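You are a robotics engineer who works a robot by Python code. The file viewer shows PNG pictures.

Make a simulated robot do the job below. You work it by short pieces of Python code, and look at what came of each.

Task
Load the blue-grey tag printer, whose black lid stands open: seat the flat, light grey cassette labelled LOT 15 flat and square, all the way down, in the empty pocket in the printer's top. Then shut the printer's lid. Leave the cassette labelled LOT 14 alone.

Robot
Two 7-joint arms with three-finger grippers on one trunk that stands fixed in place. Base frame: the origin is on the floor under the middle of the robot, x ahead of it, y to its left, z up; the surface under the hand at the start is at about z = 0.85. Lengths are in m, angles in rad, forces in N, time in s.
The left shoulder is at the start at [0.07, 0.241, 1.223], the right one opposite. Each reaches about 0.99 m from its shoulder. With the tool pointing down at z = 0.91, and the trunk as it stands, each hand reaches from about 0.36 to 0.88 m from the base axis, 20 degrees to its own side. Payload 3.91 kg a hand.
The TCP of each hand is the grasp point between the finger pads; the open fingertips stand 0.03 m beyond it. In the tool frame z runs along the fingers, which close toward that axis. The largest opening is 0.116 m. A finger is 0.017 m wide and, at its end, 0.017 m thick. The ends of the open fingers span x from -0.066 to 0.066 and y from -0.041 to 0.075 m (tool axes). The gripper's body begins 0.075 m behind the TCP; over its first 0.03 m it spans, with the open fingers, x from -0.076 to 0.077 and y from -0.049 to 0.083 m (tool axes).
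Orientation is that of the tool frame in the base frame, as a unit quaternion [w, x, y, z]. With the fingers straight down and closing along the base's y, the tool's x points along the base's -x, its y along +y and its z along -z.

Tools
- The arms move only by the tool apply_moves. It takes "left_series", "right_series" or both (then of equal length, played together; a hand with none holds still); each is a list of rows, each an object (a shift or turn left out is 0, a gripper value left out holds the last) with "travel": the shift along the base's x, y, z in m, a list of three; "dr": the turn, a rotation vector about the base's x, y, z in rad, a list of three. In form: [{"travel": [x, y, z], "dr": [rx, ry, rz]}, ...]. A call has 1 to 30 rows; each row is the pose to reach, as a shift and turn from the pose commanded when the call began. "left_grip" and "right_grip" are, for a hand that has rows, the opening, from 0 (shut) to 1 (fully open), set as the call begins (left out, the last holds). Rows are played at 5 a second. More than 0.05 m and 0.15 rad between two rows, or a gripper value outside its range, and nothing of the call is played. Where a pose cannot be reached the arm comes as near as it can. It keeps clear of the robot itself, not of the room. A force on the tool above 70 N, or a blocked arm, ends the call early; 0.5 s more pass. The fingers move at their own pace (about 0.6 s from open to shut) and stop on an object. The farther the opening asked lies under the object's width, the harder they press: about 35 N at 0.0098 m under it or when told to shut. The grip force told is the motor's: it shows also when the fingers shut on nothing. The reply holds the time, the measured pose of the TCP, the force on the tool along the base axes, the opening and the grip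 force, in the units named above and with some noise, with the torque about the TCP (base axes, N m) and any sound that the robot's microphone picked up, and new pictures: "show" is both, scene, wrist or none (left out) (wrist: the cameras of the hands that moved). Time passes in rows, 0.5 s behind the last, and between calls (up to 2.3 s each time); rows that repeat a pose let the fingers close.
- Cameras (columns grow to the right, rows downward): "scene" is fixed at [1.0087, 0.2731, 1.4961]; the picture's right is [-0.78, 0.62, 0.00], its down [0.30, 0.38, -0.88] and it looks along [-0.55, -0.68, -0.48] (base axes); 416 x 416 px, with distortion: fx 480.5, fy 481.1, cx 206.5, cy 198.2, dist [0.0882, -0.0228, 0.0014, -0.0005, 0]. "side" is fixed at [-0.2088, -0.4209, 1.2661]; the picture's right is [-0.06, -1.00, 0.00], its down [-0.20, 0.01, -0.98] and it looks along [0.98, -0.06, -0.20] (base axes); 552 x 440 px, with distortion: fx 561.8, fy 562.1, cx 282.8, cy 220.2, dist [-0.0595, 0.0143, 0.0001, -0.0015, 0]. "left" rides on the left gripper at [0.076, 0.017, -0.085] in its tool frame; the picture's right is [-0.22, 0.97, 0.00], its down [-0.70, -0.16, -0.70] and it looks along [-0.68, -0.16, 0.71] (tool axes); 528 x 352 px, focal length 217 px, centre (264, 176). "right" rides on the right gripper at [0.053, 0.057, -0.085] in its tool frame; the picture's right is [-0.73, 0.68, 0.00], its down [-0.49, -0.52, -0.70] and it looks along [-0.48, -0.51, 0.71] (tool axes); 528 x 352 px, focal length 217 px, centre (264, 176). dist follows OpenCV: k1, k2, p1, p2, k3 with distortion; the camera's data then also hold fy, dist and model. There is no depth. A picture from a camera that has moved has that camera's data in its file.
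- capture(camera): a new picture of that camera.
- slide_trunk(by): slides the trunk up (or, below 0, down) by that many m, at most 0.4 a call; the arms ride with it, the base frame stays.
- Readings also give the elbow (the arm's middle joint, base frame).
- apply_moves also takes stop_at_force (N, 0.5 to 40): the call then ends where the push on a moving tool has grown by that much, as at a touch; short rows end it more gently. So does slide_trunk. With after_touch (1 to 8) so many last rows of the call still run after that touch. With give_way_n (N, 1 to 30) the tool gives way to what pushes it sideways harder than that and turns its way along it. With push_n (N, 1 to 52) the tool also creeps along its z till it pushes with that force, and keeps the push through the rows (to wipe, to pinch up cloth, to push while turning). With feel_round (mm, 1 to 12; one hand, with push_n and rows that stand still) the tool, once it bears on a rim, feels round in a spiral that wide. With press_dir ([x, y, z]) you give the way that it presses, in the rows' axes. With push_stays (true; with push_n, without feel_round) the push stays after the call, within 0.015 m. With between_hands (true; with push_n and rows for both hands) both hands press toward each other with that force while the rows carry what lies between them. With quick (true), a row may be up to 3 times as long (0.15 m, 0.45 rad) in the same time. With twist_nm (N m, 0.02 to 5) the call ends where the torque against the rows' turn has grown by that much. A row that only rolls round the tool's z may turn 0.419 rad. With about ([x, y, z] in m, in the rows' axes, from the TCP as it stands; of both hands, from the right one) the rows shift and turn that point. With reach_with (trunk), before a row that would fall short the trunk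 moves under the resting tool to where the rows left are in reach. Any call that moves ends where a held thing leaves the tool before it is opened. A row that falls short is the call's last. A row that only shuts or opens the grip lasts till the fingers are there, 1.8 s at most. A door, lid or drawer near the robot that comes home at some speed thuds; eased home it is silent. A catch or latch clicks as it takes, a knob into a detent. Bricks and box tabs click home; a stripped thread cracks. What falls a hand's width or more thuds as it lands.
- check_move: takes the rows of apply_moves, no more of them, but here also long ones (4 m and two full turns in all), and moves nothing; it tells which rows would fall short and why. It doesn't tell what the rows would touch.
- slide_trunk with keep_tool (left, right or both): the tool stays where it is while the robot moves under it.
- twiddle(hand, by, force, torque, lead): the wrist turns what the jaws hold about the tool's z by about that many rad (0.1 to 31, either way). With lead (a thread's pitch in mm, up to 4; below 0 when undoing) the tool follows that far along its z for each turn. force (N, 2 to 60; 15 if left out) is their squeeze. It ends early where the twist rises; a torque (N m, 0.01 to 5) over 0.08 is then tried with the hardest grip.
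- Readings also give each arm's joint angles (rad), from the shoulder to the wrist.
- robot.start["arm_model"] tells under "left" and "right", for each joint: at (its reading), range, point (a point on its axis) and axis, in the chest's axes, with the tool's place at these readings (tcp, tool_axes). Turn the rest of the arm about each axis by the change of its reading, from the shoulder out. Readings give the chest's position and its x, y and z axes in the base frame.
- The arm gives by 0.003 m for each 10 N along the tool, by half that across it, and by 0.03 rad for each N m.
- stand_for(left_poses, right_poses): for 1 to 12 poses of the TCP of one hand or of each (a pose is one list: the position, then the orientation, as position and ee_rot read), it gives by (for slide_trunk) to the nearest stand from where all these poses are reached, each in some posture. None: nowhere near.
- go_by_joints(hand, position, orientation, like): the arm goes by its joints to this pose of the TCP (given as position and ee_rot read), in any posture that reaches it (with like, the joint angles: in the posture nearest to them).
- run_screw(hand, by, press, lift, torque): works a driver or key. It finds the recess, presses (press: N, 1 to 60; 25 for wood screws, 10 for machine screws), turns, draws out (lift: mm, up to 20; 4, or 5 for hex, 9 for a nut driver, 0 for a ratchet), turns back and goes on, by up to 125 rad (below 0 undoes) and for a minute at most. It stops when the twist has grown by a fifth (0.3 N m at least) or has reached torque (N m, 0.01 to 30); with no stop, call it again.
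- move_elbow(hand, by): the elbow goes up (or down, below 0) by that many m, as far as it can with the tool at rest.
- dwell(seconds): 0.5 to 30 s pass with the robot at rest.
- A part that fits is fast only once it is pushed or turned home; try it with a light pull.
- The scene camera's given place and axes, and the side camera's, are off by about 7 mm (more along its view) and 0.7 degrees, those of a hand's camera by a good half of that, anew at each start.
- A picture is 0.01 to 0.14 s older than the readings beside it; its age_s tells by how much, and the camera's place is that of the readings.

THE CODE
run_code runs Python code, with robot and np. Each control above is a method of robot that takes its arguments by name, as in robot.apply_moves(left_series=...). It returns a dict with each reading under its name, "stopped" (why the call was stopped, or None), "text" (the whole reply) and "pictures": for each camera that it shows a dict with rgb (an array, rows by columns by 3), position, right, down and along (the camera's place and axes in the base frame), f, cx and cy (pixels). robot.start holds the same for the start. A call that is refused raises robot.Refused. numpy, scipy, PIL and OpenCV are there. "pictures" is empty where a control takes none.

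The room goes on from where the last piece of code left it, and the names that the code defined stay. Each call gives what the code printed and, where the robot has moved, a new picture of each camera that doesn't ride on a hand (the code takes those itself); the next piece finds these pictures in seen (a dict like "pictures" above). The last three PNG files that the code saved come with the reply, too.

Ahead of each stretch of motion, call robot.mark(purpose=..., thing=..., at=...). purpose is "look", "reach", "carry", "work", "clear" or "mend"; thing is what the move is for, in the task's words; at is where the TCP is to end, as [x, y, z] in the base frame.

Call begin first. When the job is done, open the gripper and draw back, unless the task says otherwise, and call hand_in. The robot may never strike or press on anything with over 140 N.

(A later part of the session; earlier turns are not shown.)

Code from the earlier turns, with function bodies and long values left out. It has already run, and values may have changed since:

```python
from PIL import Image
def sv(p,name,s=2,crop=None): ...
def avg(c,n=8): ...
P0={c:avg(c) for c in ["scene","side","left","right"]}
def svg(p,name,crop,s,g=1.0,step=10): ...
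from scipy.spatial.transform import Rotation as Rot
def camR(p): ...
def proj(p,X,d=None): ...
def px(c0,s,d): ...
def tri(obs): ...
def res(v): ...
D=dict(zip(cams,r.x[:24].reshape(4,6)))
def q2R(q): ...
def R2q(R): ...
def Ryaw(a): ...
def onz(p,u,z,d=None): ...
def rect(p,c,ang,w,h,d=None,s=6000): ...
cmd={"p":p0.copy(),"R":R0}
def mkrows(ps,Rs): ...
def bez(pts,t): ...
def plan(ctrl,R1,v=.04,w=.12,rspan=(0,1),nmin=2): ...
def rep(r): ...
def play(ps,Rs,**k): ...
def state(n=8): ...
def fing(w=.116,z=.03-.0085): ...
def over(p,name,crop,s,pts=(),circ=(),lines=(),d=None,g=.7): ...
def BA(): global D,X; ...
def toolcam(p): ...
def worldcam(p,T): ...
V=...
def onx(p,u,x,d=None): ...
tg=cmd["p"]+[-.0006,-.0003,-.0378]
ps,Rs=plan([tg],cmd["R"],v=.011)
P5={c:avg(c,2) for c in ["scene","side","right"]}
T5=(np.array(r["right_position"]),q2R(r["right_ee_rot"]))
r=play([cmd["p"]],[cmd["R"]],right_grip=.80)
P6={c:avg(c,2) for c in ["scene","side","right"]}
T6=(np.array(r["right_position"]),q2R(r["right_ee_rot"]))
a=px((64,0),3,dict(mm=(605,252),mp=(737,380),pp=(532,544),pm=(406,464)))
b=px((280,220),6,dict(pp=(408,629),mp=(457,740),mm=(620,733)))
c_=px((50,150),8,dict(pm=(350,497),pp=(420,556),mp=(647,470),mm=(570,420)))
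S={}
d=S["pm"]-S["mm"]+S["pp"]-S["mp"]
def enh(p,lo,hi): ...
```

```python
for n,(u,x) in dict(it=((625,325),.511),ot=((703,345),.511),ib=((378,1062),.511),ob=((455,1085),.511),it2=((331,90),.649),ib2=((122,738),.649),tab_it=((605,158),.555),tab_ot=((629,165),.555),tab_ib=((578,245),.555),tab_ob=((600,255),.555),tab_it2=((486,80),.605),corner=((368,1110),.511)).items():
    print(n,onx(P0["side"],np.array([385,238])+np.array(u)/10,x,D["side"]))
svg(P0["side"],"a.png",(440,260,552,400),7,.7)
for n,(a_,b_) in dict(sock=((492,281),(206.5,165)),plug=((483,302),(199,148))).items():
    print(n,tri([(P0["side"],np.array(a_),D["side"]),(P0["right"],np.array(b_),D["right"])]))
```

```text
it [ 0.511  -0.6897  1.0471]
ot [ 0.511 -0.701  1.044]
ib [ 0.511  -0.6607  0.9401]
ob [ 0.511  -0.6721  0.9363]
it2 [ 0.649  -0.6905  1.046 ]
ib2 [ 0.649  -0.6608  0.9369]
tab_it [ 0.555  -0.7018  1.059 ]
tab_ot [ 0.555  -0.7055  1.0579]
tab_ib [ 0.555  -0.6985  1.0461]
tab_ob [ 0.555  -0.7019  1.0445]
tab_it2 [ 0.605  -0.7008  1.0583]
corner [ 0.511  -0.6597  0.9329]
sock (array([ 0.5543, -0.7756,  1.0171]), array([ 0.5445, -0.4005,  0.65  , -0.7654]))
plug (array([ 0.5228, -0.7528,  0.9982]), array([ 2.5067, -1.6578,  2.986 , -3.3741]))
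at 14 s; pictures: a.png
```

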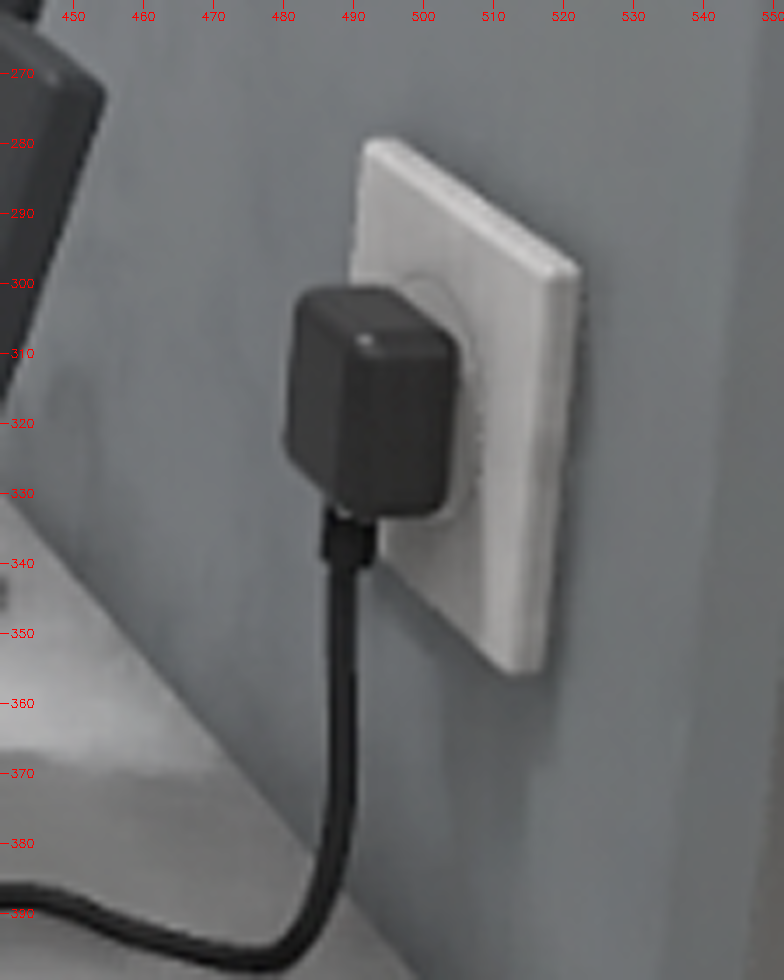

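```python
H=np.array([.580,-.6597,.934])
def lidf(Pt,th):
    a=np.radians(th);Q=np.atleast_2d(Pt)-H
    return np.c_[Q[:,0],Q[:,1]*np.cos(a)+Q[:,2]*np.sin(a),-Q[:,1]*np.sin(a)+Q[:,2]*np.cos(a)]
print(lidf([[.511,-.6897,1.0471],[.511,-.701,1.044],[.511,-.6607,.939],[.555,-.7018,1.059],[.555,-.7055,1.0579]],105))
BX=[((-.069,.003,0),(.069,.117,.0115)),((-.025,.117,.008),(.025,.1315,.012))]
def sd(Q,b):
    c=(np.array(b[0])+b[1])/2;h=(np.array(b[1])-b[0])/2;q=np.abs(Q-c)-h
    return np.linalg.norm(np.maximum(q,0),axis=1)+np.minimum(q.max(1),0)
def clr(p,R,w,th):
    out=[]
    for f in fing(w):
        L=p+R.apply(f-np.outer(np.linspace(0,.09,91),[0,0,1]))
        out.append(min(sd(lidf(L,th),b).min() for b in BX)-.0085)
    return np.array(out)
def Rt(phi): return Rot.from_euler("x",-phi,degrees=True)*Ryaw(90)
print(Rt(12).apply([0,0,1]))
def pose(th,s,gap,phi,w):
    a=np.radians(th);t=.012+.0085+gap
    c=H+[0,s*np.cos(a)-t*np.sin(a),s*np.sin(a)+t*np.cos(a)]
    return c-Rt(phi).apply(fing(w)[1:].mean(0))
W=.044
for th,s,gap in [(105,.113,.013),(105,.113,.016),(105,.11,.018),(95,.113,.006),(85,.113,.002),(75,.113,0),(60,.113,0),(45,.11,0),(30,.107,0),(15,.103,0),(0,.1,0)]:
    p=pose(th,s,gap,10,W);print(th,p,clr(p,Rt(10),W,th),(p+Rt(10).apply(fing(W)))[:,2]-.0085)
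```

```text
[[-0.069   0.117  -0.0003]
 [-0.069   0.1169  0.0114]
 [-0.069   0.0051 -0.0003]
 [-0.025   0.1316  0.0083]
 [-0.025   0.1315  0.0122]]
[ 0.     -0.2079 -0.9781]
105 [ 0.58   -0.7026  1.053 ] [-0.0005  0.0033  0.0033] [1.018 1.026 1.026]
105 [ 0.58   -0.7055  1.0522] [-0.0035  0.006   0.006 ] [1.0173 1.0252 1.0252]
105 [ 0.58   -0.7066  1.0488] [-0.0055  0.0065  0.0065] [1.0138 1.0218 1.0218]
95 [ 0.58   -0.6772  1.0628] [0.0092 0.0008 0.0008] [1.0278 1.0358 1.0358]
85 [ 0.58   -0.6535  1.0671] [0.0146 0.0005 0.0005] [1.0321 1.04   1.04  ]
75 [ 0.58   -0.6315  1.067 ] [0.0165 0.0004 0.0004] [1.032 1.04  1.04 ]
60 [ 0.58   -0.6022  1.0606] [0.0168 0.0005 0.0005] [1.0257 1.0336 1.0336]
45 [ 0.58   -0.5777  1.0448] [0.0147 0.0005 0.0005] [1.0098 1.0178 1.0178]
30 [ 0.58   -0.5585  1.0238] [0.0104 0.0005 0.0005] [0.9888 0.9968 0.9968]
15 [ 0.58   -0.5468  0.999 ] [0.0061 0.0005 0.0005] [0.964 0.972 0.972]
0 [ 0.58   -0.5409  0.973 ] [0.0051 0.0005 0.0005] [0.9381 0.946  0.946 ]
at 14 s; pictures: none, as the robot has not moved
```

```python
off=np.array([-.001,.0013,.002])
ps0=pose(105,.116,.0115,4,W);print(ps0,clr(ps0,Rt(4),W,105))
ps,Rs=plan([cmd["p"]+[0,.012,.13],[.578,-.62,1.16],[.581,-.712,1.17],ps0-off],Rt(4),v=.035,w=.14,rspan=(.04,.72))
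print(len(ps),robot.check_move(right_series=mkrows(ps,Rs))["text"])
for p,R in zip(ps,Rs):
    B=p+off+R.apply([[0,.085,-.09],[.074,-.043,-.09],[-.074,-.043,-.09],[.075,.07,-.09]])
    print(p,clr(p+off,R,W,105),min(sd(lidf(B,105),b).min() for b in BX).round(3),B[:,1].min().round(3))
arc=[(pose(th,.11,0,10,W),Rt(10)) for th in[90,60,30,0]]
print(robot.check_move(right_series=mkrows(list(ps)+[a[0] for a in arc],Rs+[a[1] for a in arc]))["text"])
```

```text
[ 0.58   -0.7039  1.0581] [0.0028 0.0054 0.0054]
24 every row is in reach
[ 0.5724 -0.5944  0.9669] [0.0597 0.0338 0.0859] 0.026 -0.668
[ 0.5724 -0.5939  0.9734] [0.0615 0.0359 0.0873] 0.03 -0.668
[ 0.5724 -0.5934  0.9817] [0.0657 0.0378 0.0887] 0.035 -0.668
[ 0.5725 -0.593   0.9916] [0.0708 0.0398 0.0903] 0.04 -0.67
[ 0.5726 -0.5929  1.0032] [0.0763 0.042  0.0917] 0.047 -0.672
[ 0.5727 -0.5932  1.0162] [0.0821 0.0443 0.0926] 0.057 -0.674
[ 0.573  -0.5941  1.0304] [0.0877 0.0465 0.0928] 0.07 -0.676
[ 0.5733 -0.596   1.0457] [0.0927 0.0484 0.0919] 0.084 -0.678
[ 0.5738 -0.5991  1.0617] [0.0966 0.0497 0.0896] 0.099 -0.68
[ 0.5743 -0.6039  1.078 ] [0.0989 0.0501 0.0856] 0.115 -0.682
[ 0.575  -0.6106  1.0941] [0.0989 0.0506 0.0795] 0.132 -0.684
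[ 0.5758 -0.6197  1.1092] [0.097  0.0538 0.0738] 0.148 -0.688
[ 0.5768 -0.6316  1.1222] [0.0938 0.0559 0.0695] 0.162 -0.692
[ 0.5778 -0.6463  1.1316] [0.0883 0.0556 0.0628] 0.172 -0.699
[ 0.5788 -0.6628  1.135 ] [0.0793 0.0527 0.0547] 0.177 -0.707
[ 0.5796 -0.6784  1.131 ] [0.0649 0.0458 0.0457] 0.174 -0.714
[ 0.5802 -0.6902  1.1212] [0.0496 0.0357 0.0356] 0.166 -0.726
[ 0.5806 -0.6977  1.1091] [0.0359 0.0253 0.0253] 0.156 -0.733
[ 0.5808 -0.702   1.0969] [0.0252 0.0154 0.0154] 0.146 -0.737
[ 0.5809 -0.7043  1.0856] [0.0148 0.0087 0.0086] 0.136 -0.74
[ 0.581  -0.7053  1.0757] [0.008  0.0068 0.0068] 0.128 -0.741
[ 0.581  -0.7055  1.0674] [0.0054 0.0065 0.0065] 0.121 -0.741
[ 0.581  -0.7054  1.0609] [0.0038 0.006  0.006 ] 0.115 -0.741
[ 0.581  -0.7052  1.0561] [0.0028 0.0054 0.0054] 0.111 -0.741
every row is in reach
at 14 s; pictures: scene, side
```

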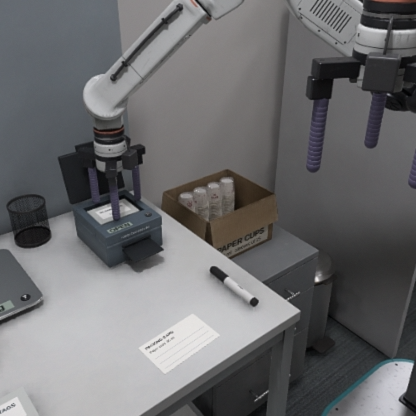

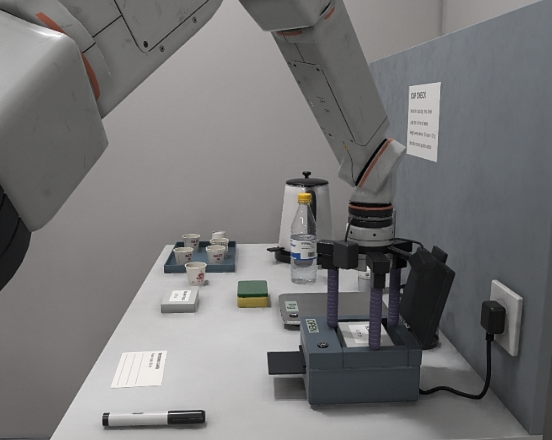

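```python
ps0=pose(105,.117,.0108,4,W)
ps,Rs=plan([cmd["p"]+[0,.01,.11],[.578,-.62,1.14],[.581,-.712,1.155],ps0-off],Rt(4),v=.035,w=.145,rspan=(.03,.8))
print(len(ps),np.array([clr(p+off,R,W,105) for p,R in zip(ps,Rs)]).min(0))
assert np.array([clr(p+off,R,W,105) for p,R in zip(ps,Rs)]).min()>.003
robot.mark(purpose="reach",thing="printer's lid",at=ps0.tolist())
r=play(ps,Rs,right_grip=W/.116);print(ps0)
def lidlines(th):
    a=np.radians(th);f=lambda x,s,t:H+[x,s*np.cos(a)-t*np.sin(a),s*np.sin(a)+t*np.cos(a)]
    return [[f(-.069,.003,0),f(-.069,.117,0),f(-.069,.117,.0115),f(-.069,.003,.0115)]]
def look(th):
    P={c:avg(c,2) for c in ["scene","side","right"]}
    over(P["right"],"a.png",(0,0,528,352),2,g=.6)
    over(P["side"],"b.png",(280,180,490,380),5,lines=lidlines(th),d=D["side"],g=.6)
    over(P["scene"],"c.png",(40,110,190,280),6,g=.6)
    return P
P7=look(105)
```

```text
20 [0.0035 0.0051 0.0051]
stopped: None t 18.7
  right_position [0.5796, -0.7038, 1.0589]
  right_ee_rot [0.0, -0.003, 0.999, -0.033]
  right_contact_force [0.1, -1.1, -0.1]
  right_moment [0.01, 0.02, -0.02]
  right_gripper_width 0.0433
  right_grasp_force 0.0
  right_joint angles [2.243, 0.365, -0.778, 1.133, 0.764, -1.3, -0.574]
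  right_elbow [0.3464, -0.3927, 1.4166]
  chest position [0.0057, -0.003, 1.2223]
  err [-0.0014  0.001   0.0016] [0.0038 0.0002 0.006 ]
  > right joints allow a turn about the tool's z of: [3.665, -3.316]
[ 0.58   -0.7035  1.0593]
at 19 s; pictures: scene, side, a.png, b.png, c.png
```

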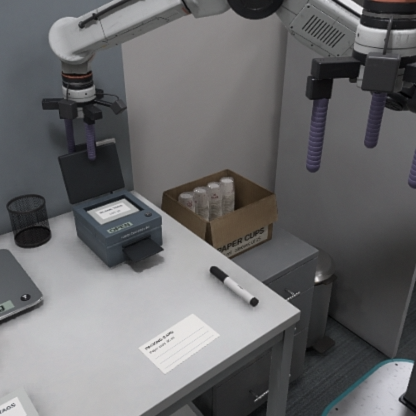

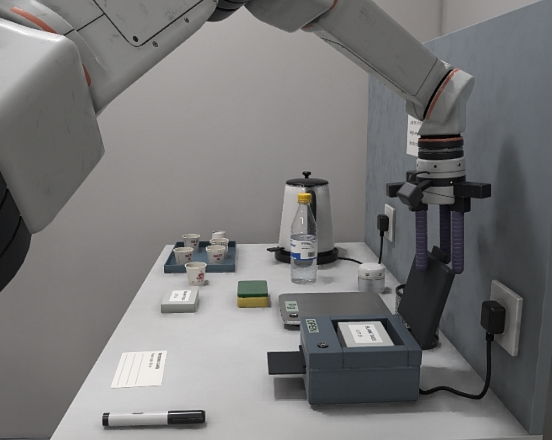

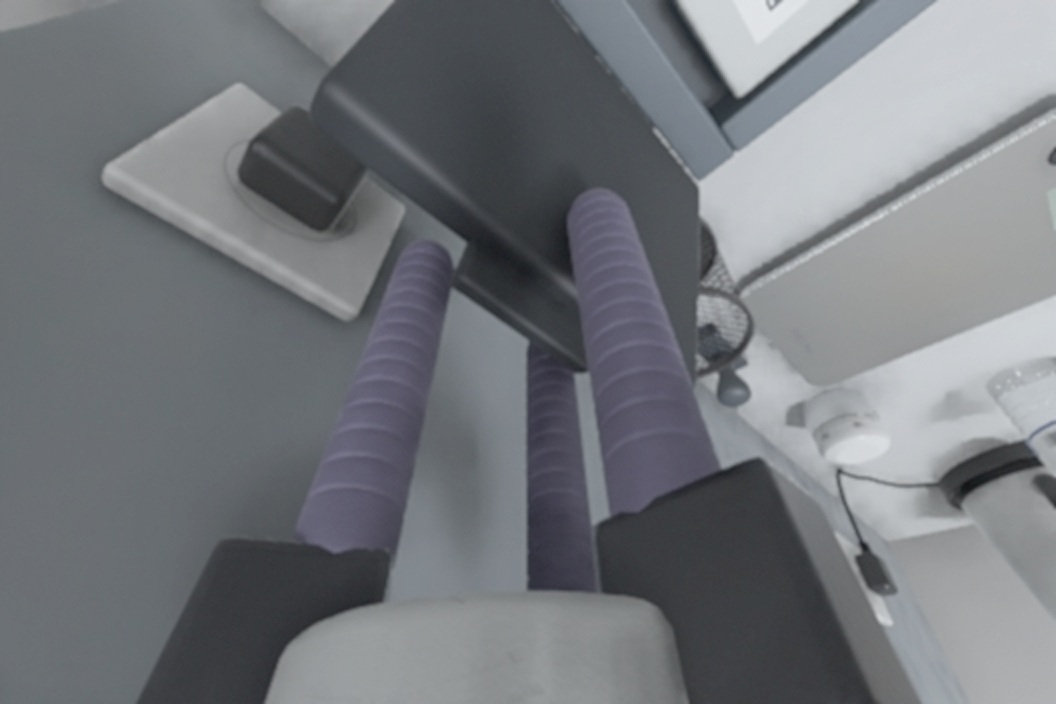

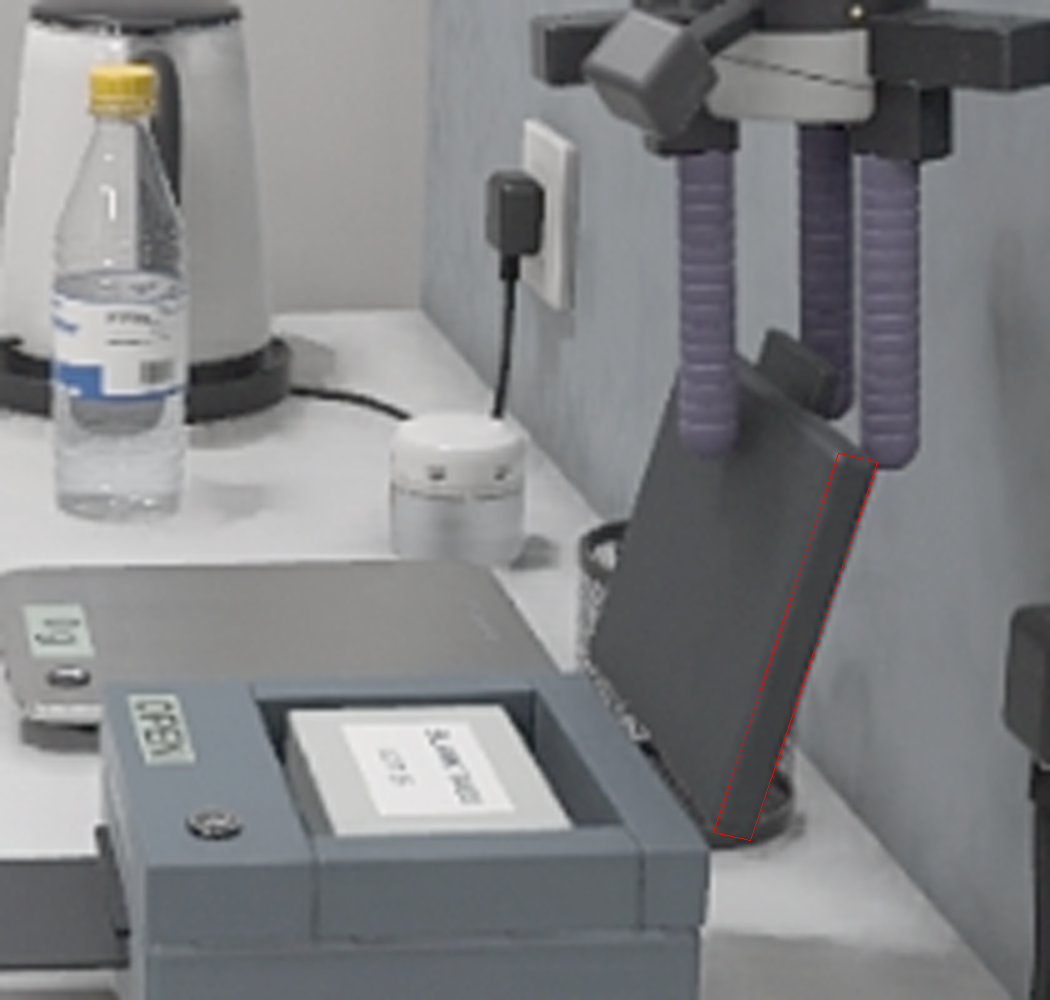

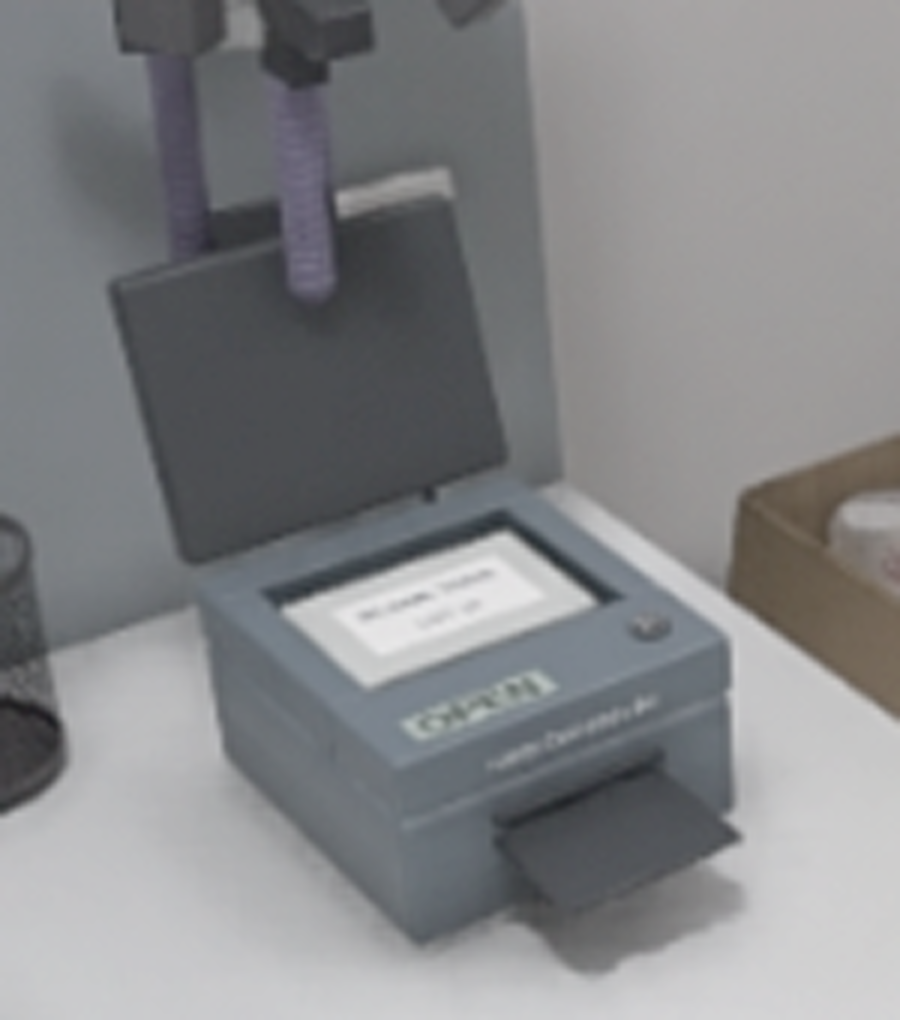

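```python
ths=[102,97,90,82,74,66,58,51,45,41]
f=lambda th,ys:np.interp(th,[40,60,80,92,105],ys)
ps=[pose(t,f(t,[.099,.108,.115,.117,.117]),f(t,[0,0,.001,.005,.0108]),f(t,[10,9,7,5,4]),W)-off for t in ths]
Rs=[Rt(f(t,[10,9,7,5,4])) for t in ths]
for t,p,R in zip(ths,ps,Rs): print(t,p,clr(p+off,R,W,t))
robot.mark(purpose="work",thing="printer's lid",at=(ps[-1]+off).tolist())
r=play(ps,Rs)
P8=look(41)
```

```text
102 [ 0.581  -0.6978  1.0605] [0.0055 0.0048 0.0048]
97 [ 0.581  -0.6859  1.065 ] [0.0086 0.0041 0.0041]
90 [ 0.581  -0.6687  1.0687] [0.0122 0.003  0.003 ]
82 [ 0.581  -0.6493  1.0689] [0.0151 0.0018 0.0018]
74 [ 0.581  -0.6323  1.0657] [0.0157 0.0012 0.0012]
66 [ 0.581  -0.617   1.0601] [0.0154 0.0008 0.0008]
58 [ 0.581  -0.6032  1.0525] [0.0145 0.0005 0.0005]
51 [ 0.581  -0.5929  1.0444] [0.0128 0.0005 0.0005]
45 [ 0.581  -0.5852  1.0367] [0.0096 0.0005 0.0005]
41 [ 0.581  -0.5807  1.0313] [0.0074 0.0005 0.0005]
stopped: None t 21.1
  right_position [0.5803, -0.5788, 1.0345]
  right_ee_rot [0.0, -0.001, 0.996, -0.087]
  right_contact_force [-0.3, 0.0, 0.9]
  right_moment [0.0, 0.02, -0.02]
  right_gripper_width 0.0433
  right_grasp_force 0.2
  right_joint angles [2.306, 0.033, -0.738, 1.557, 0.747, -0.984, -0.599]
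  right_elbow [0.36, -0.274, 1.4515]
  chest position [0.0051, -0.0023, 1.2228]
  err [-0.0007  0.0019  0.0032] [-0.0006  0.0002  0.002 ]
  > right joints allow a turn about the tool's z of: [3.665, -3.665]
at 21 s; pictures: scene, side, a.png, b.png, c.png
```

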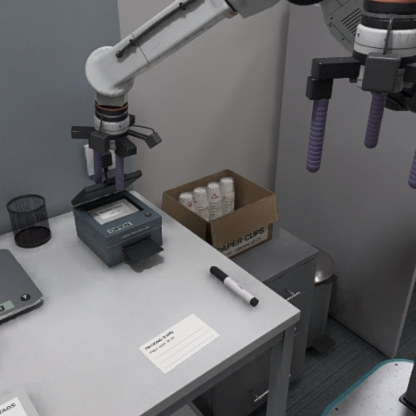

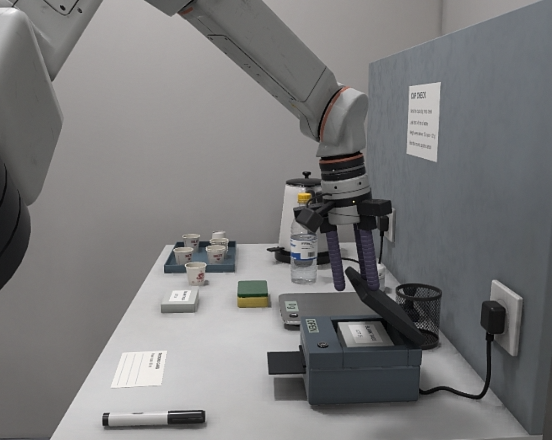

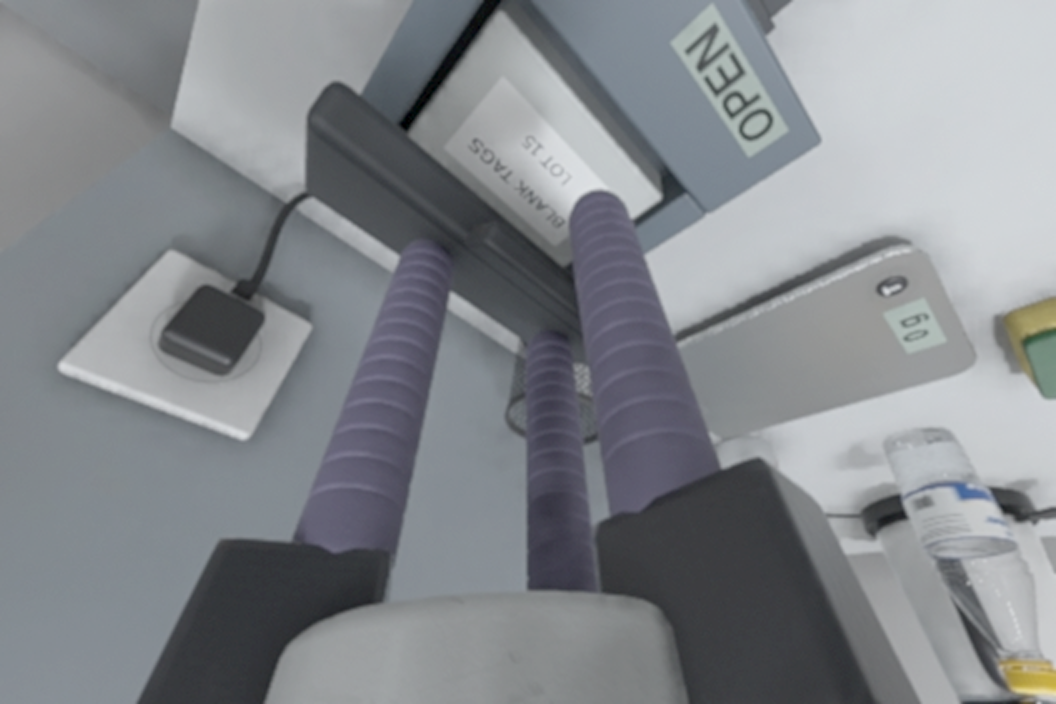

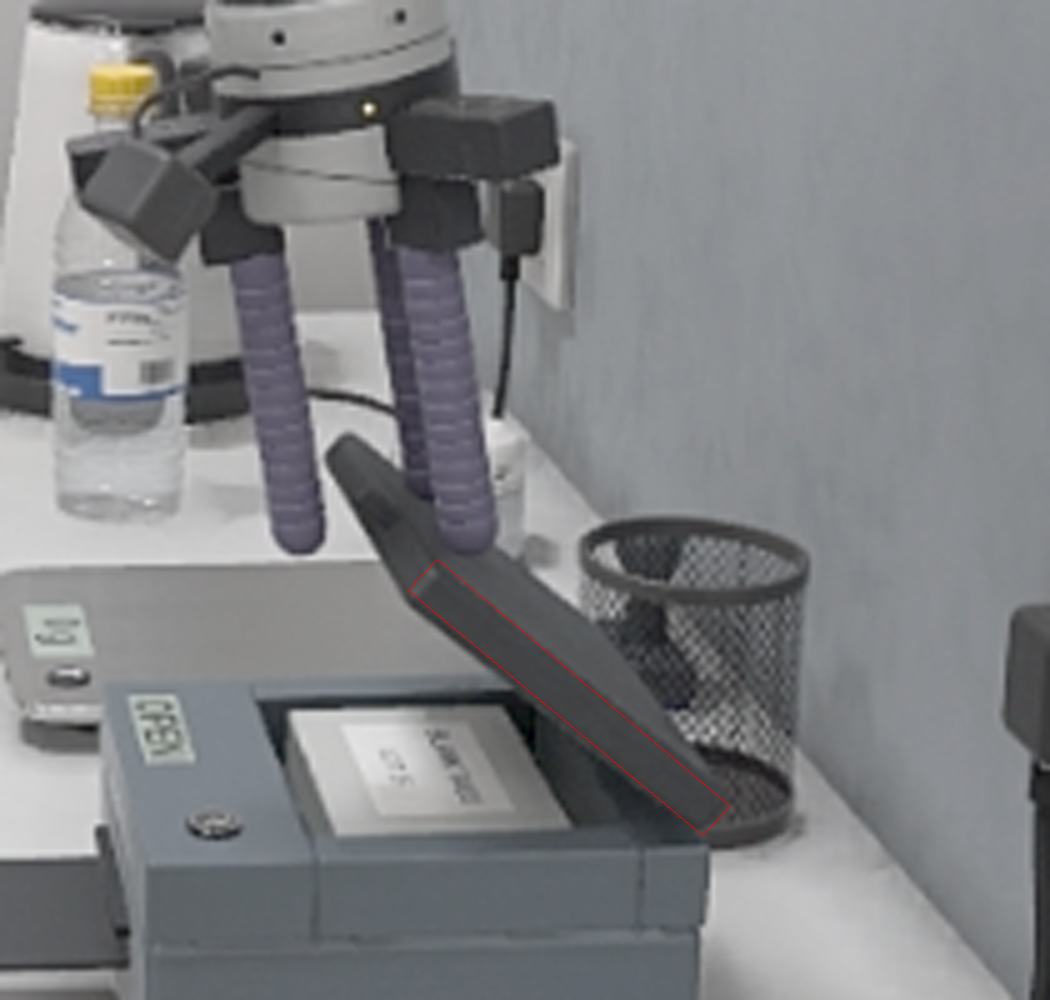

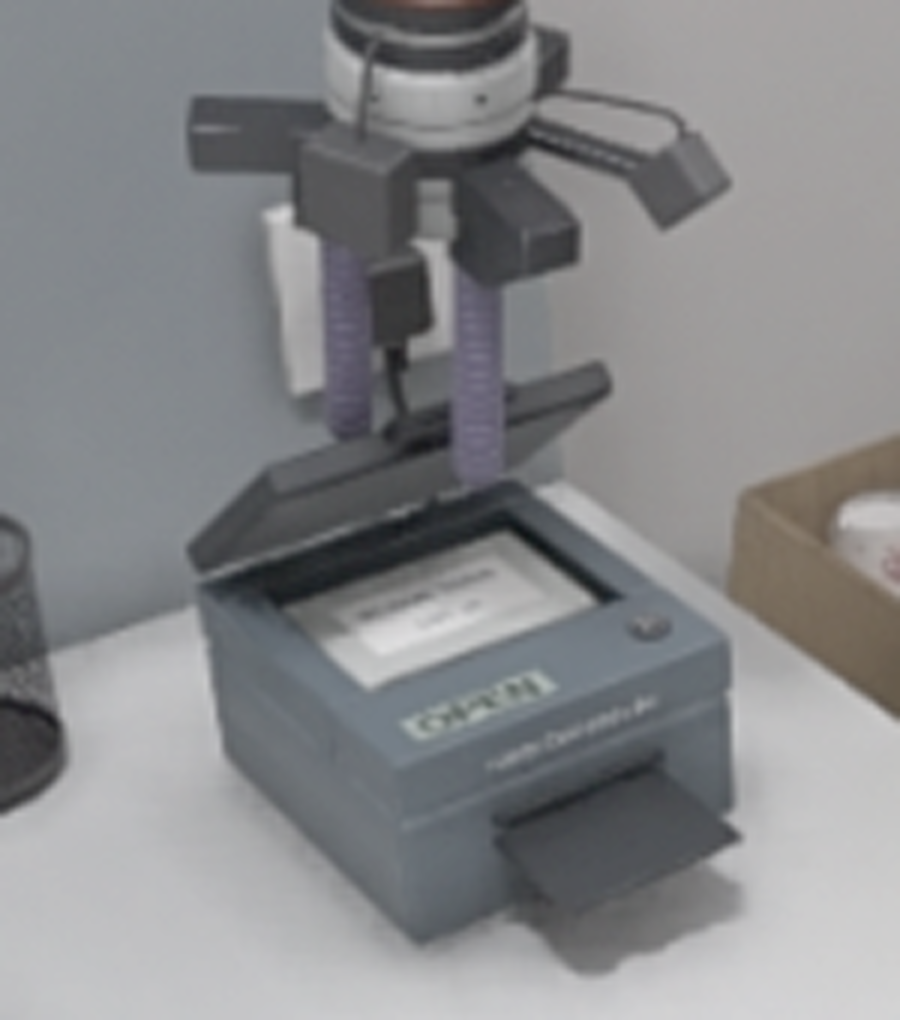

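```python
off=np.array([-.001,.0017,.0028])
ths=[37,32,27,22,17,12,8,5,3,1.5,0]
f=lambda th,ys:np.interp(th,[0,41],ys)
ps=[pose(t,f(t,[.102,.0995]),0,f(t,[5,10]),W)-off for t in ths]
Rs=[Rt(f(t,[5,10])) for t in ths]
for dz in[.0013,.0026,.004]: ps.append(ps[len(ths)-1]-[0,0,dz]);Rs.append(Rs[-1])
print(np.array([clr(p+off,R,W,t) for t,p,R in zip(ths,ps,Rs)])[:,0])
robot.mark(purpose="work",thing="printer's lid",at=(ps[len(ths)-1]+off).tolist())
r=play(ps,Rs,stop_at_force=8);print(ps[-1])
P9=look(0)
```

```text
[0.0063 0.0053 0.0046 0.0043 0.0043 0.0048 0.0059 0.0067 0.0072 0.0077
 0.0082]
stopped: stopped in row 12 (right hand): the force on the tool changed by as much as was asked; the commanded pose now lies on the row's line, as far along as the tool got t 25.0
  right_position [0.5789, -0.5427, 0.978]
  right_ee_rot [0.0, -0.001, 0.999, -0.049]
  right_contact_force [0.2, -1.8, 1.9]
  right_moment [-0.14, 0.01, -0.03]
  right_gripper_width 0.0433
  right_grasp_force 0.0
  right_joint angles [2.26, 0.047, -0.656, 1.6, 0.789, -0.916, -0.628]
  right_elbow [0.3726, -0.2795, 1.4385]
  chest position [0.0048, -0.0025, 1.2228]
  err [0. 0. 0.] [0. 0. 0.]
  > right joints allow a turn about the tool's z of: [3.84, -3.665]
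  > heard: thud
  > stopped in row 12 (right hand): the force on the tool changed by as much as was asked; the commanded pose now lies on the row's line, as far along as the tool got
[ 0.581  -0.5423  0.9678]
at 25 s; pictures: scene, side, a.png, b.png, c.png
```

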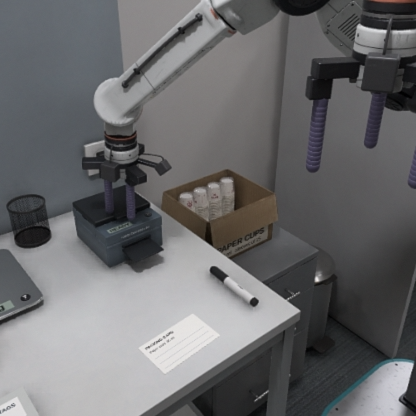

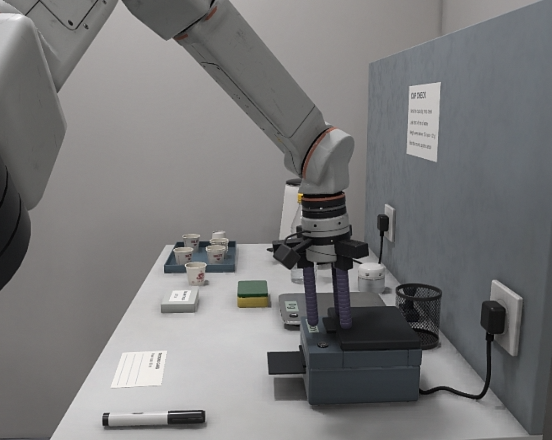

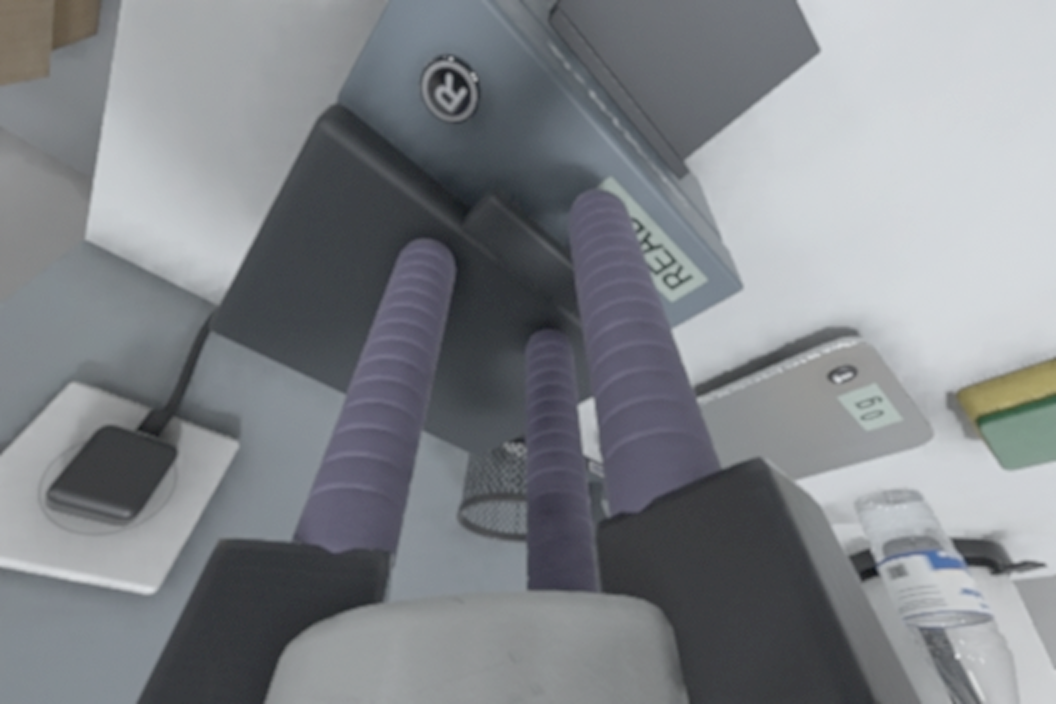

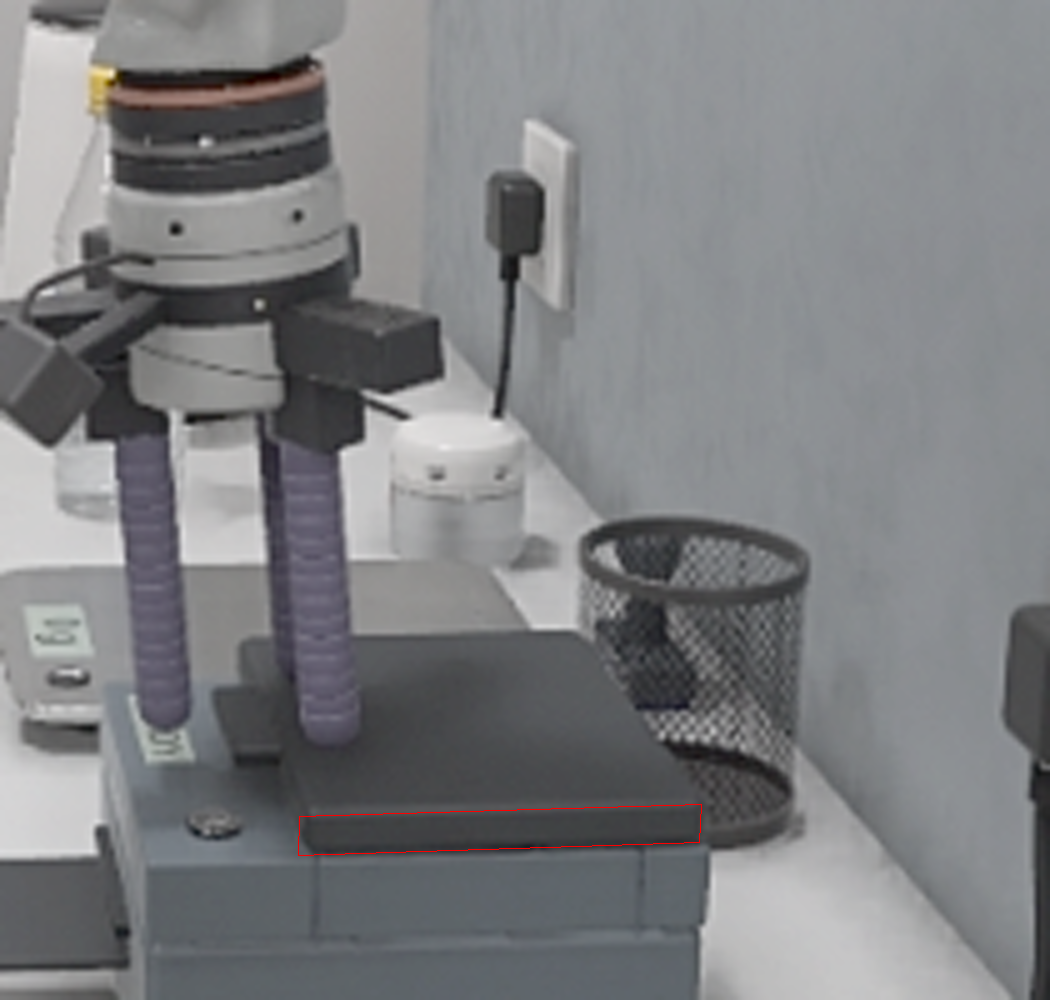

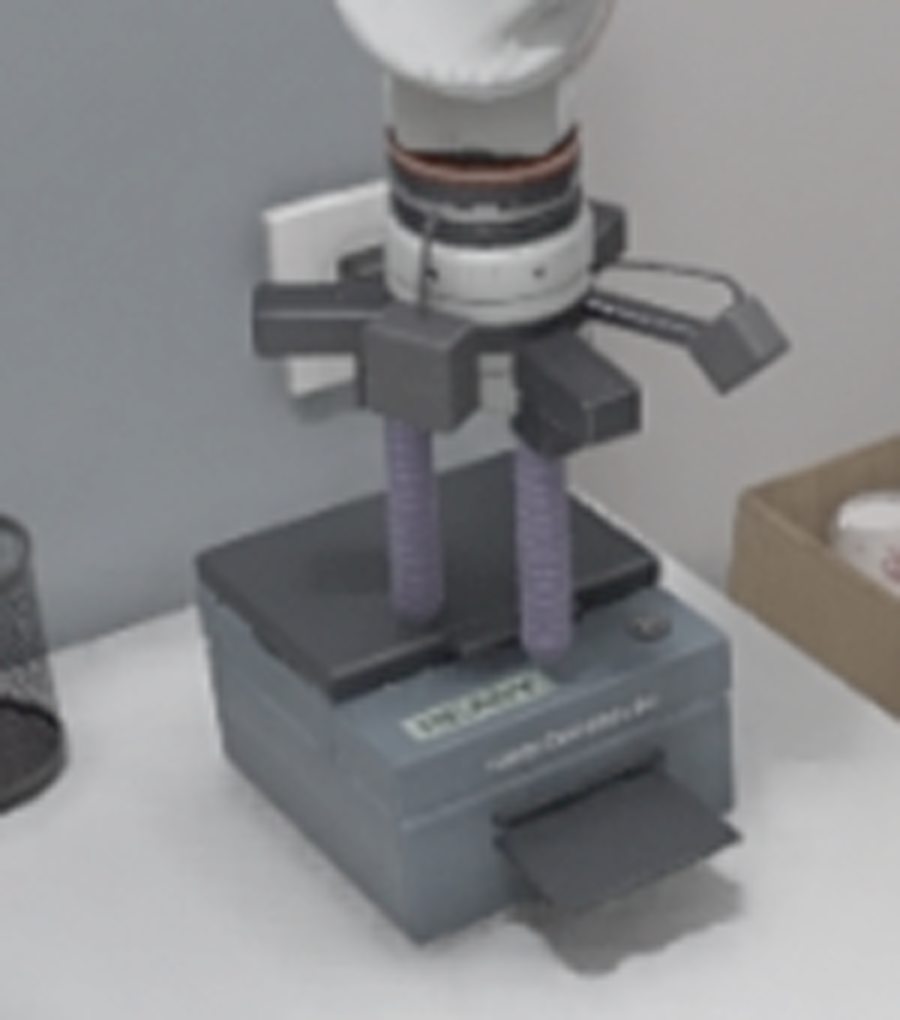

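```python
end=np.array([.53,-.51,1.16])
ps,Rs=plan([cmd["p"]+[0,0,.1],end],Ryaw(90),v=.04)
robot.mark(purpose="clear",thing="printer's lid",at=end.tolist())
r=play(ps,Rs,right_grip=1)
PE={c:avg(c,2) for c in ["scene","side","right"]}
over(PE["right"],"a.png",(0,0,528,352),2,g=.7)
over(PE["side"],"b.png",(260,270,470,415),6,g=.6)
Image.fromarray(np.clip(np.abs(PE["side"]["rgb"].astype(int)-P0["side"]["rgb"])*4,0,255).astype(np.uint8)).resize((1104,880)).save("c.png")
```

```text
stopped: None t 26.8
  right_position [0.5311, -0.5087, 1.1592]
  right_ee_rot [0.001, -0.001, 1.0, 0.003]
  right_contact_force [0.3, 0.8, 0.4]
  right_moment [-0.01, 0.03, -0.01]
  right_gripper_width 0.1157
  right_grasp_force 0.0
  right_joint angles [2.623, -0.044, -0.735, 1.689, 0.791, -1.314, -0.482]
  right_elbow [0.2751, -0.2451, 1.5329]
  chest position [0.0033, -0.0018, 1.2228]
  err [ 0.0011  0.0013 -0.0008] [ 0.006 -0.002  0.002]
  > right joints allow a turn about the tool's z of: [3.665, -4.014]
at 27 s; pictures: scene, side, a.png, b.png, c.png
```

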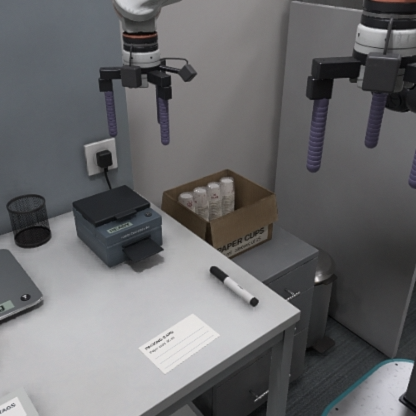

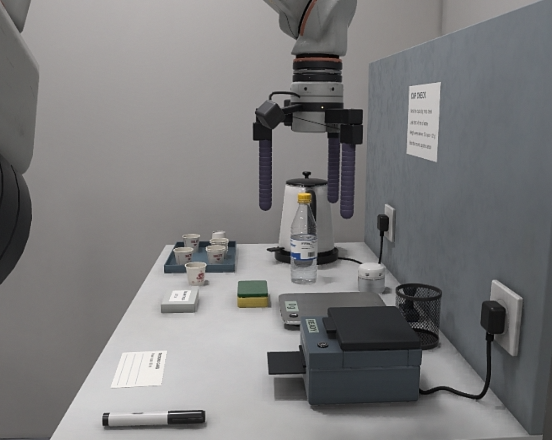

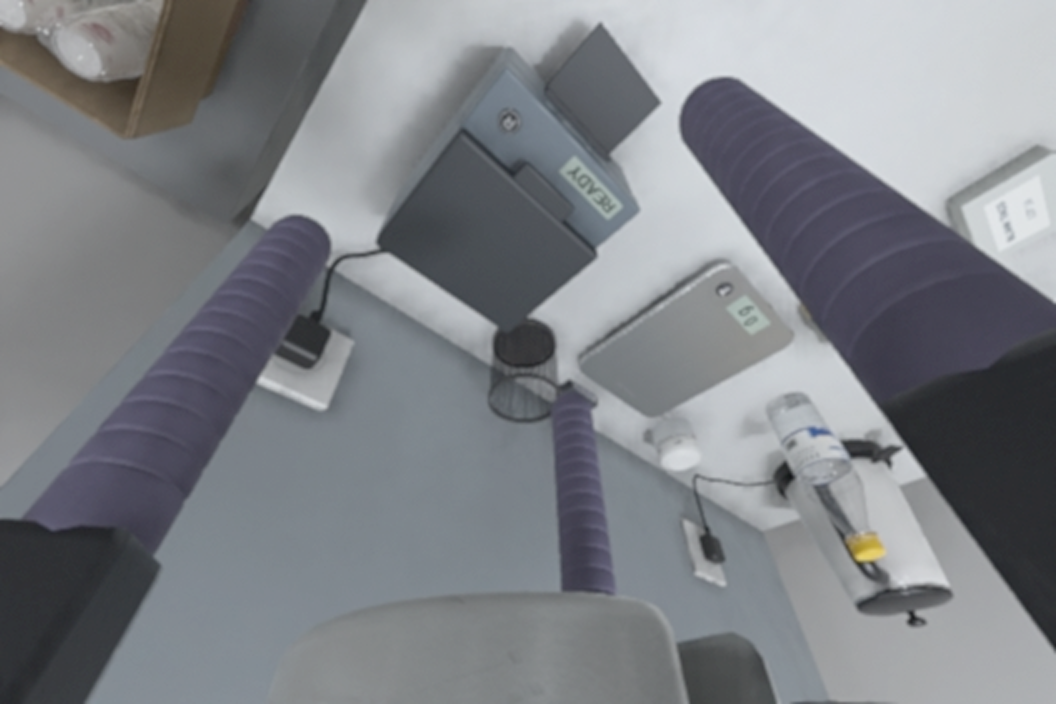

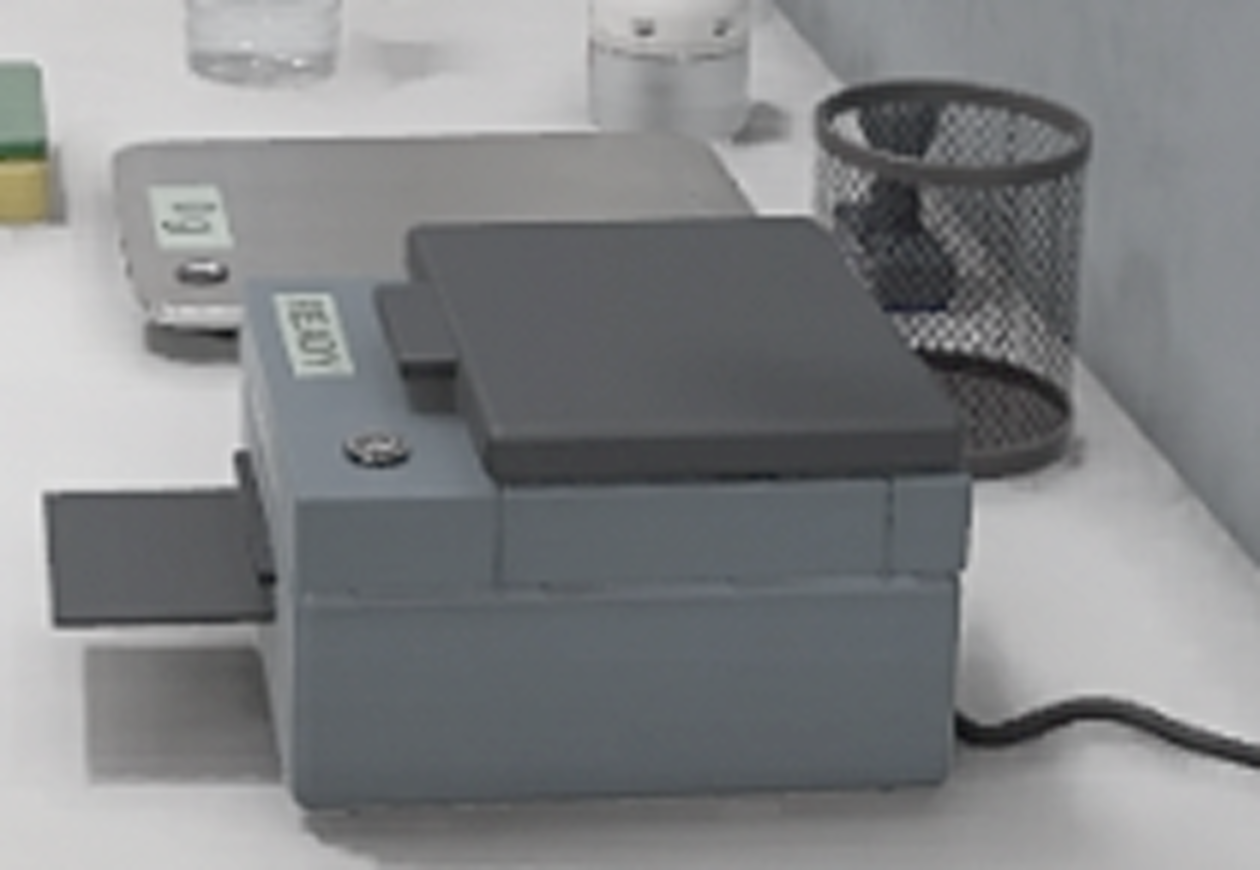

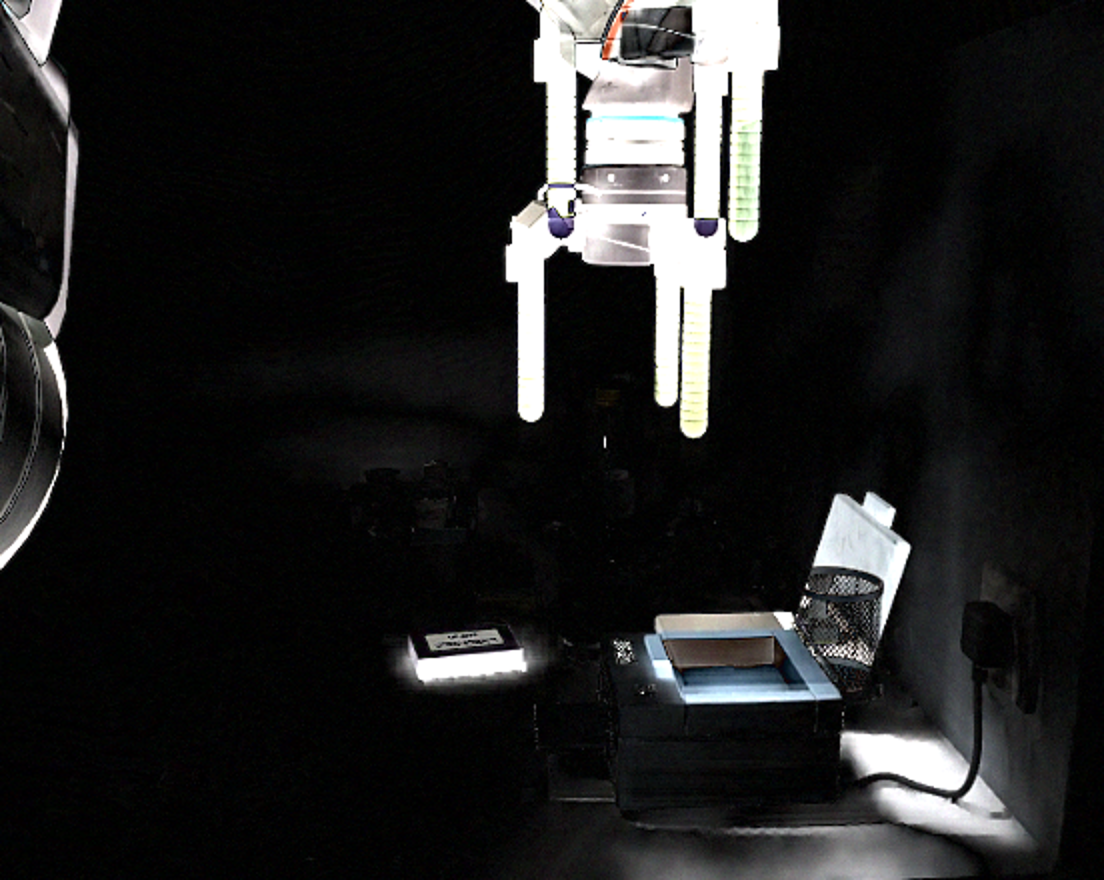

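Request:
hand_in()

```text
Handed in.
```

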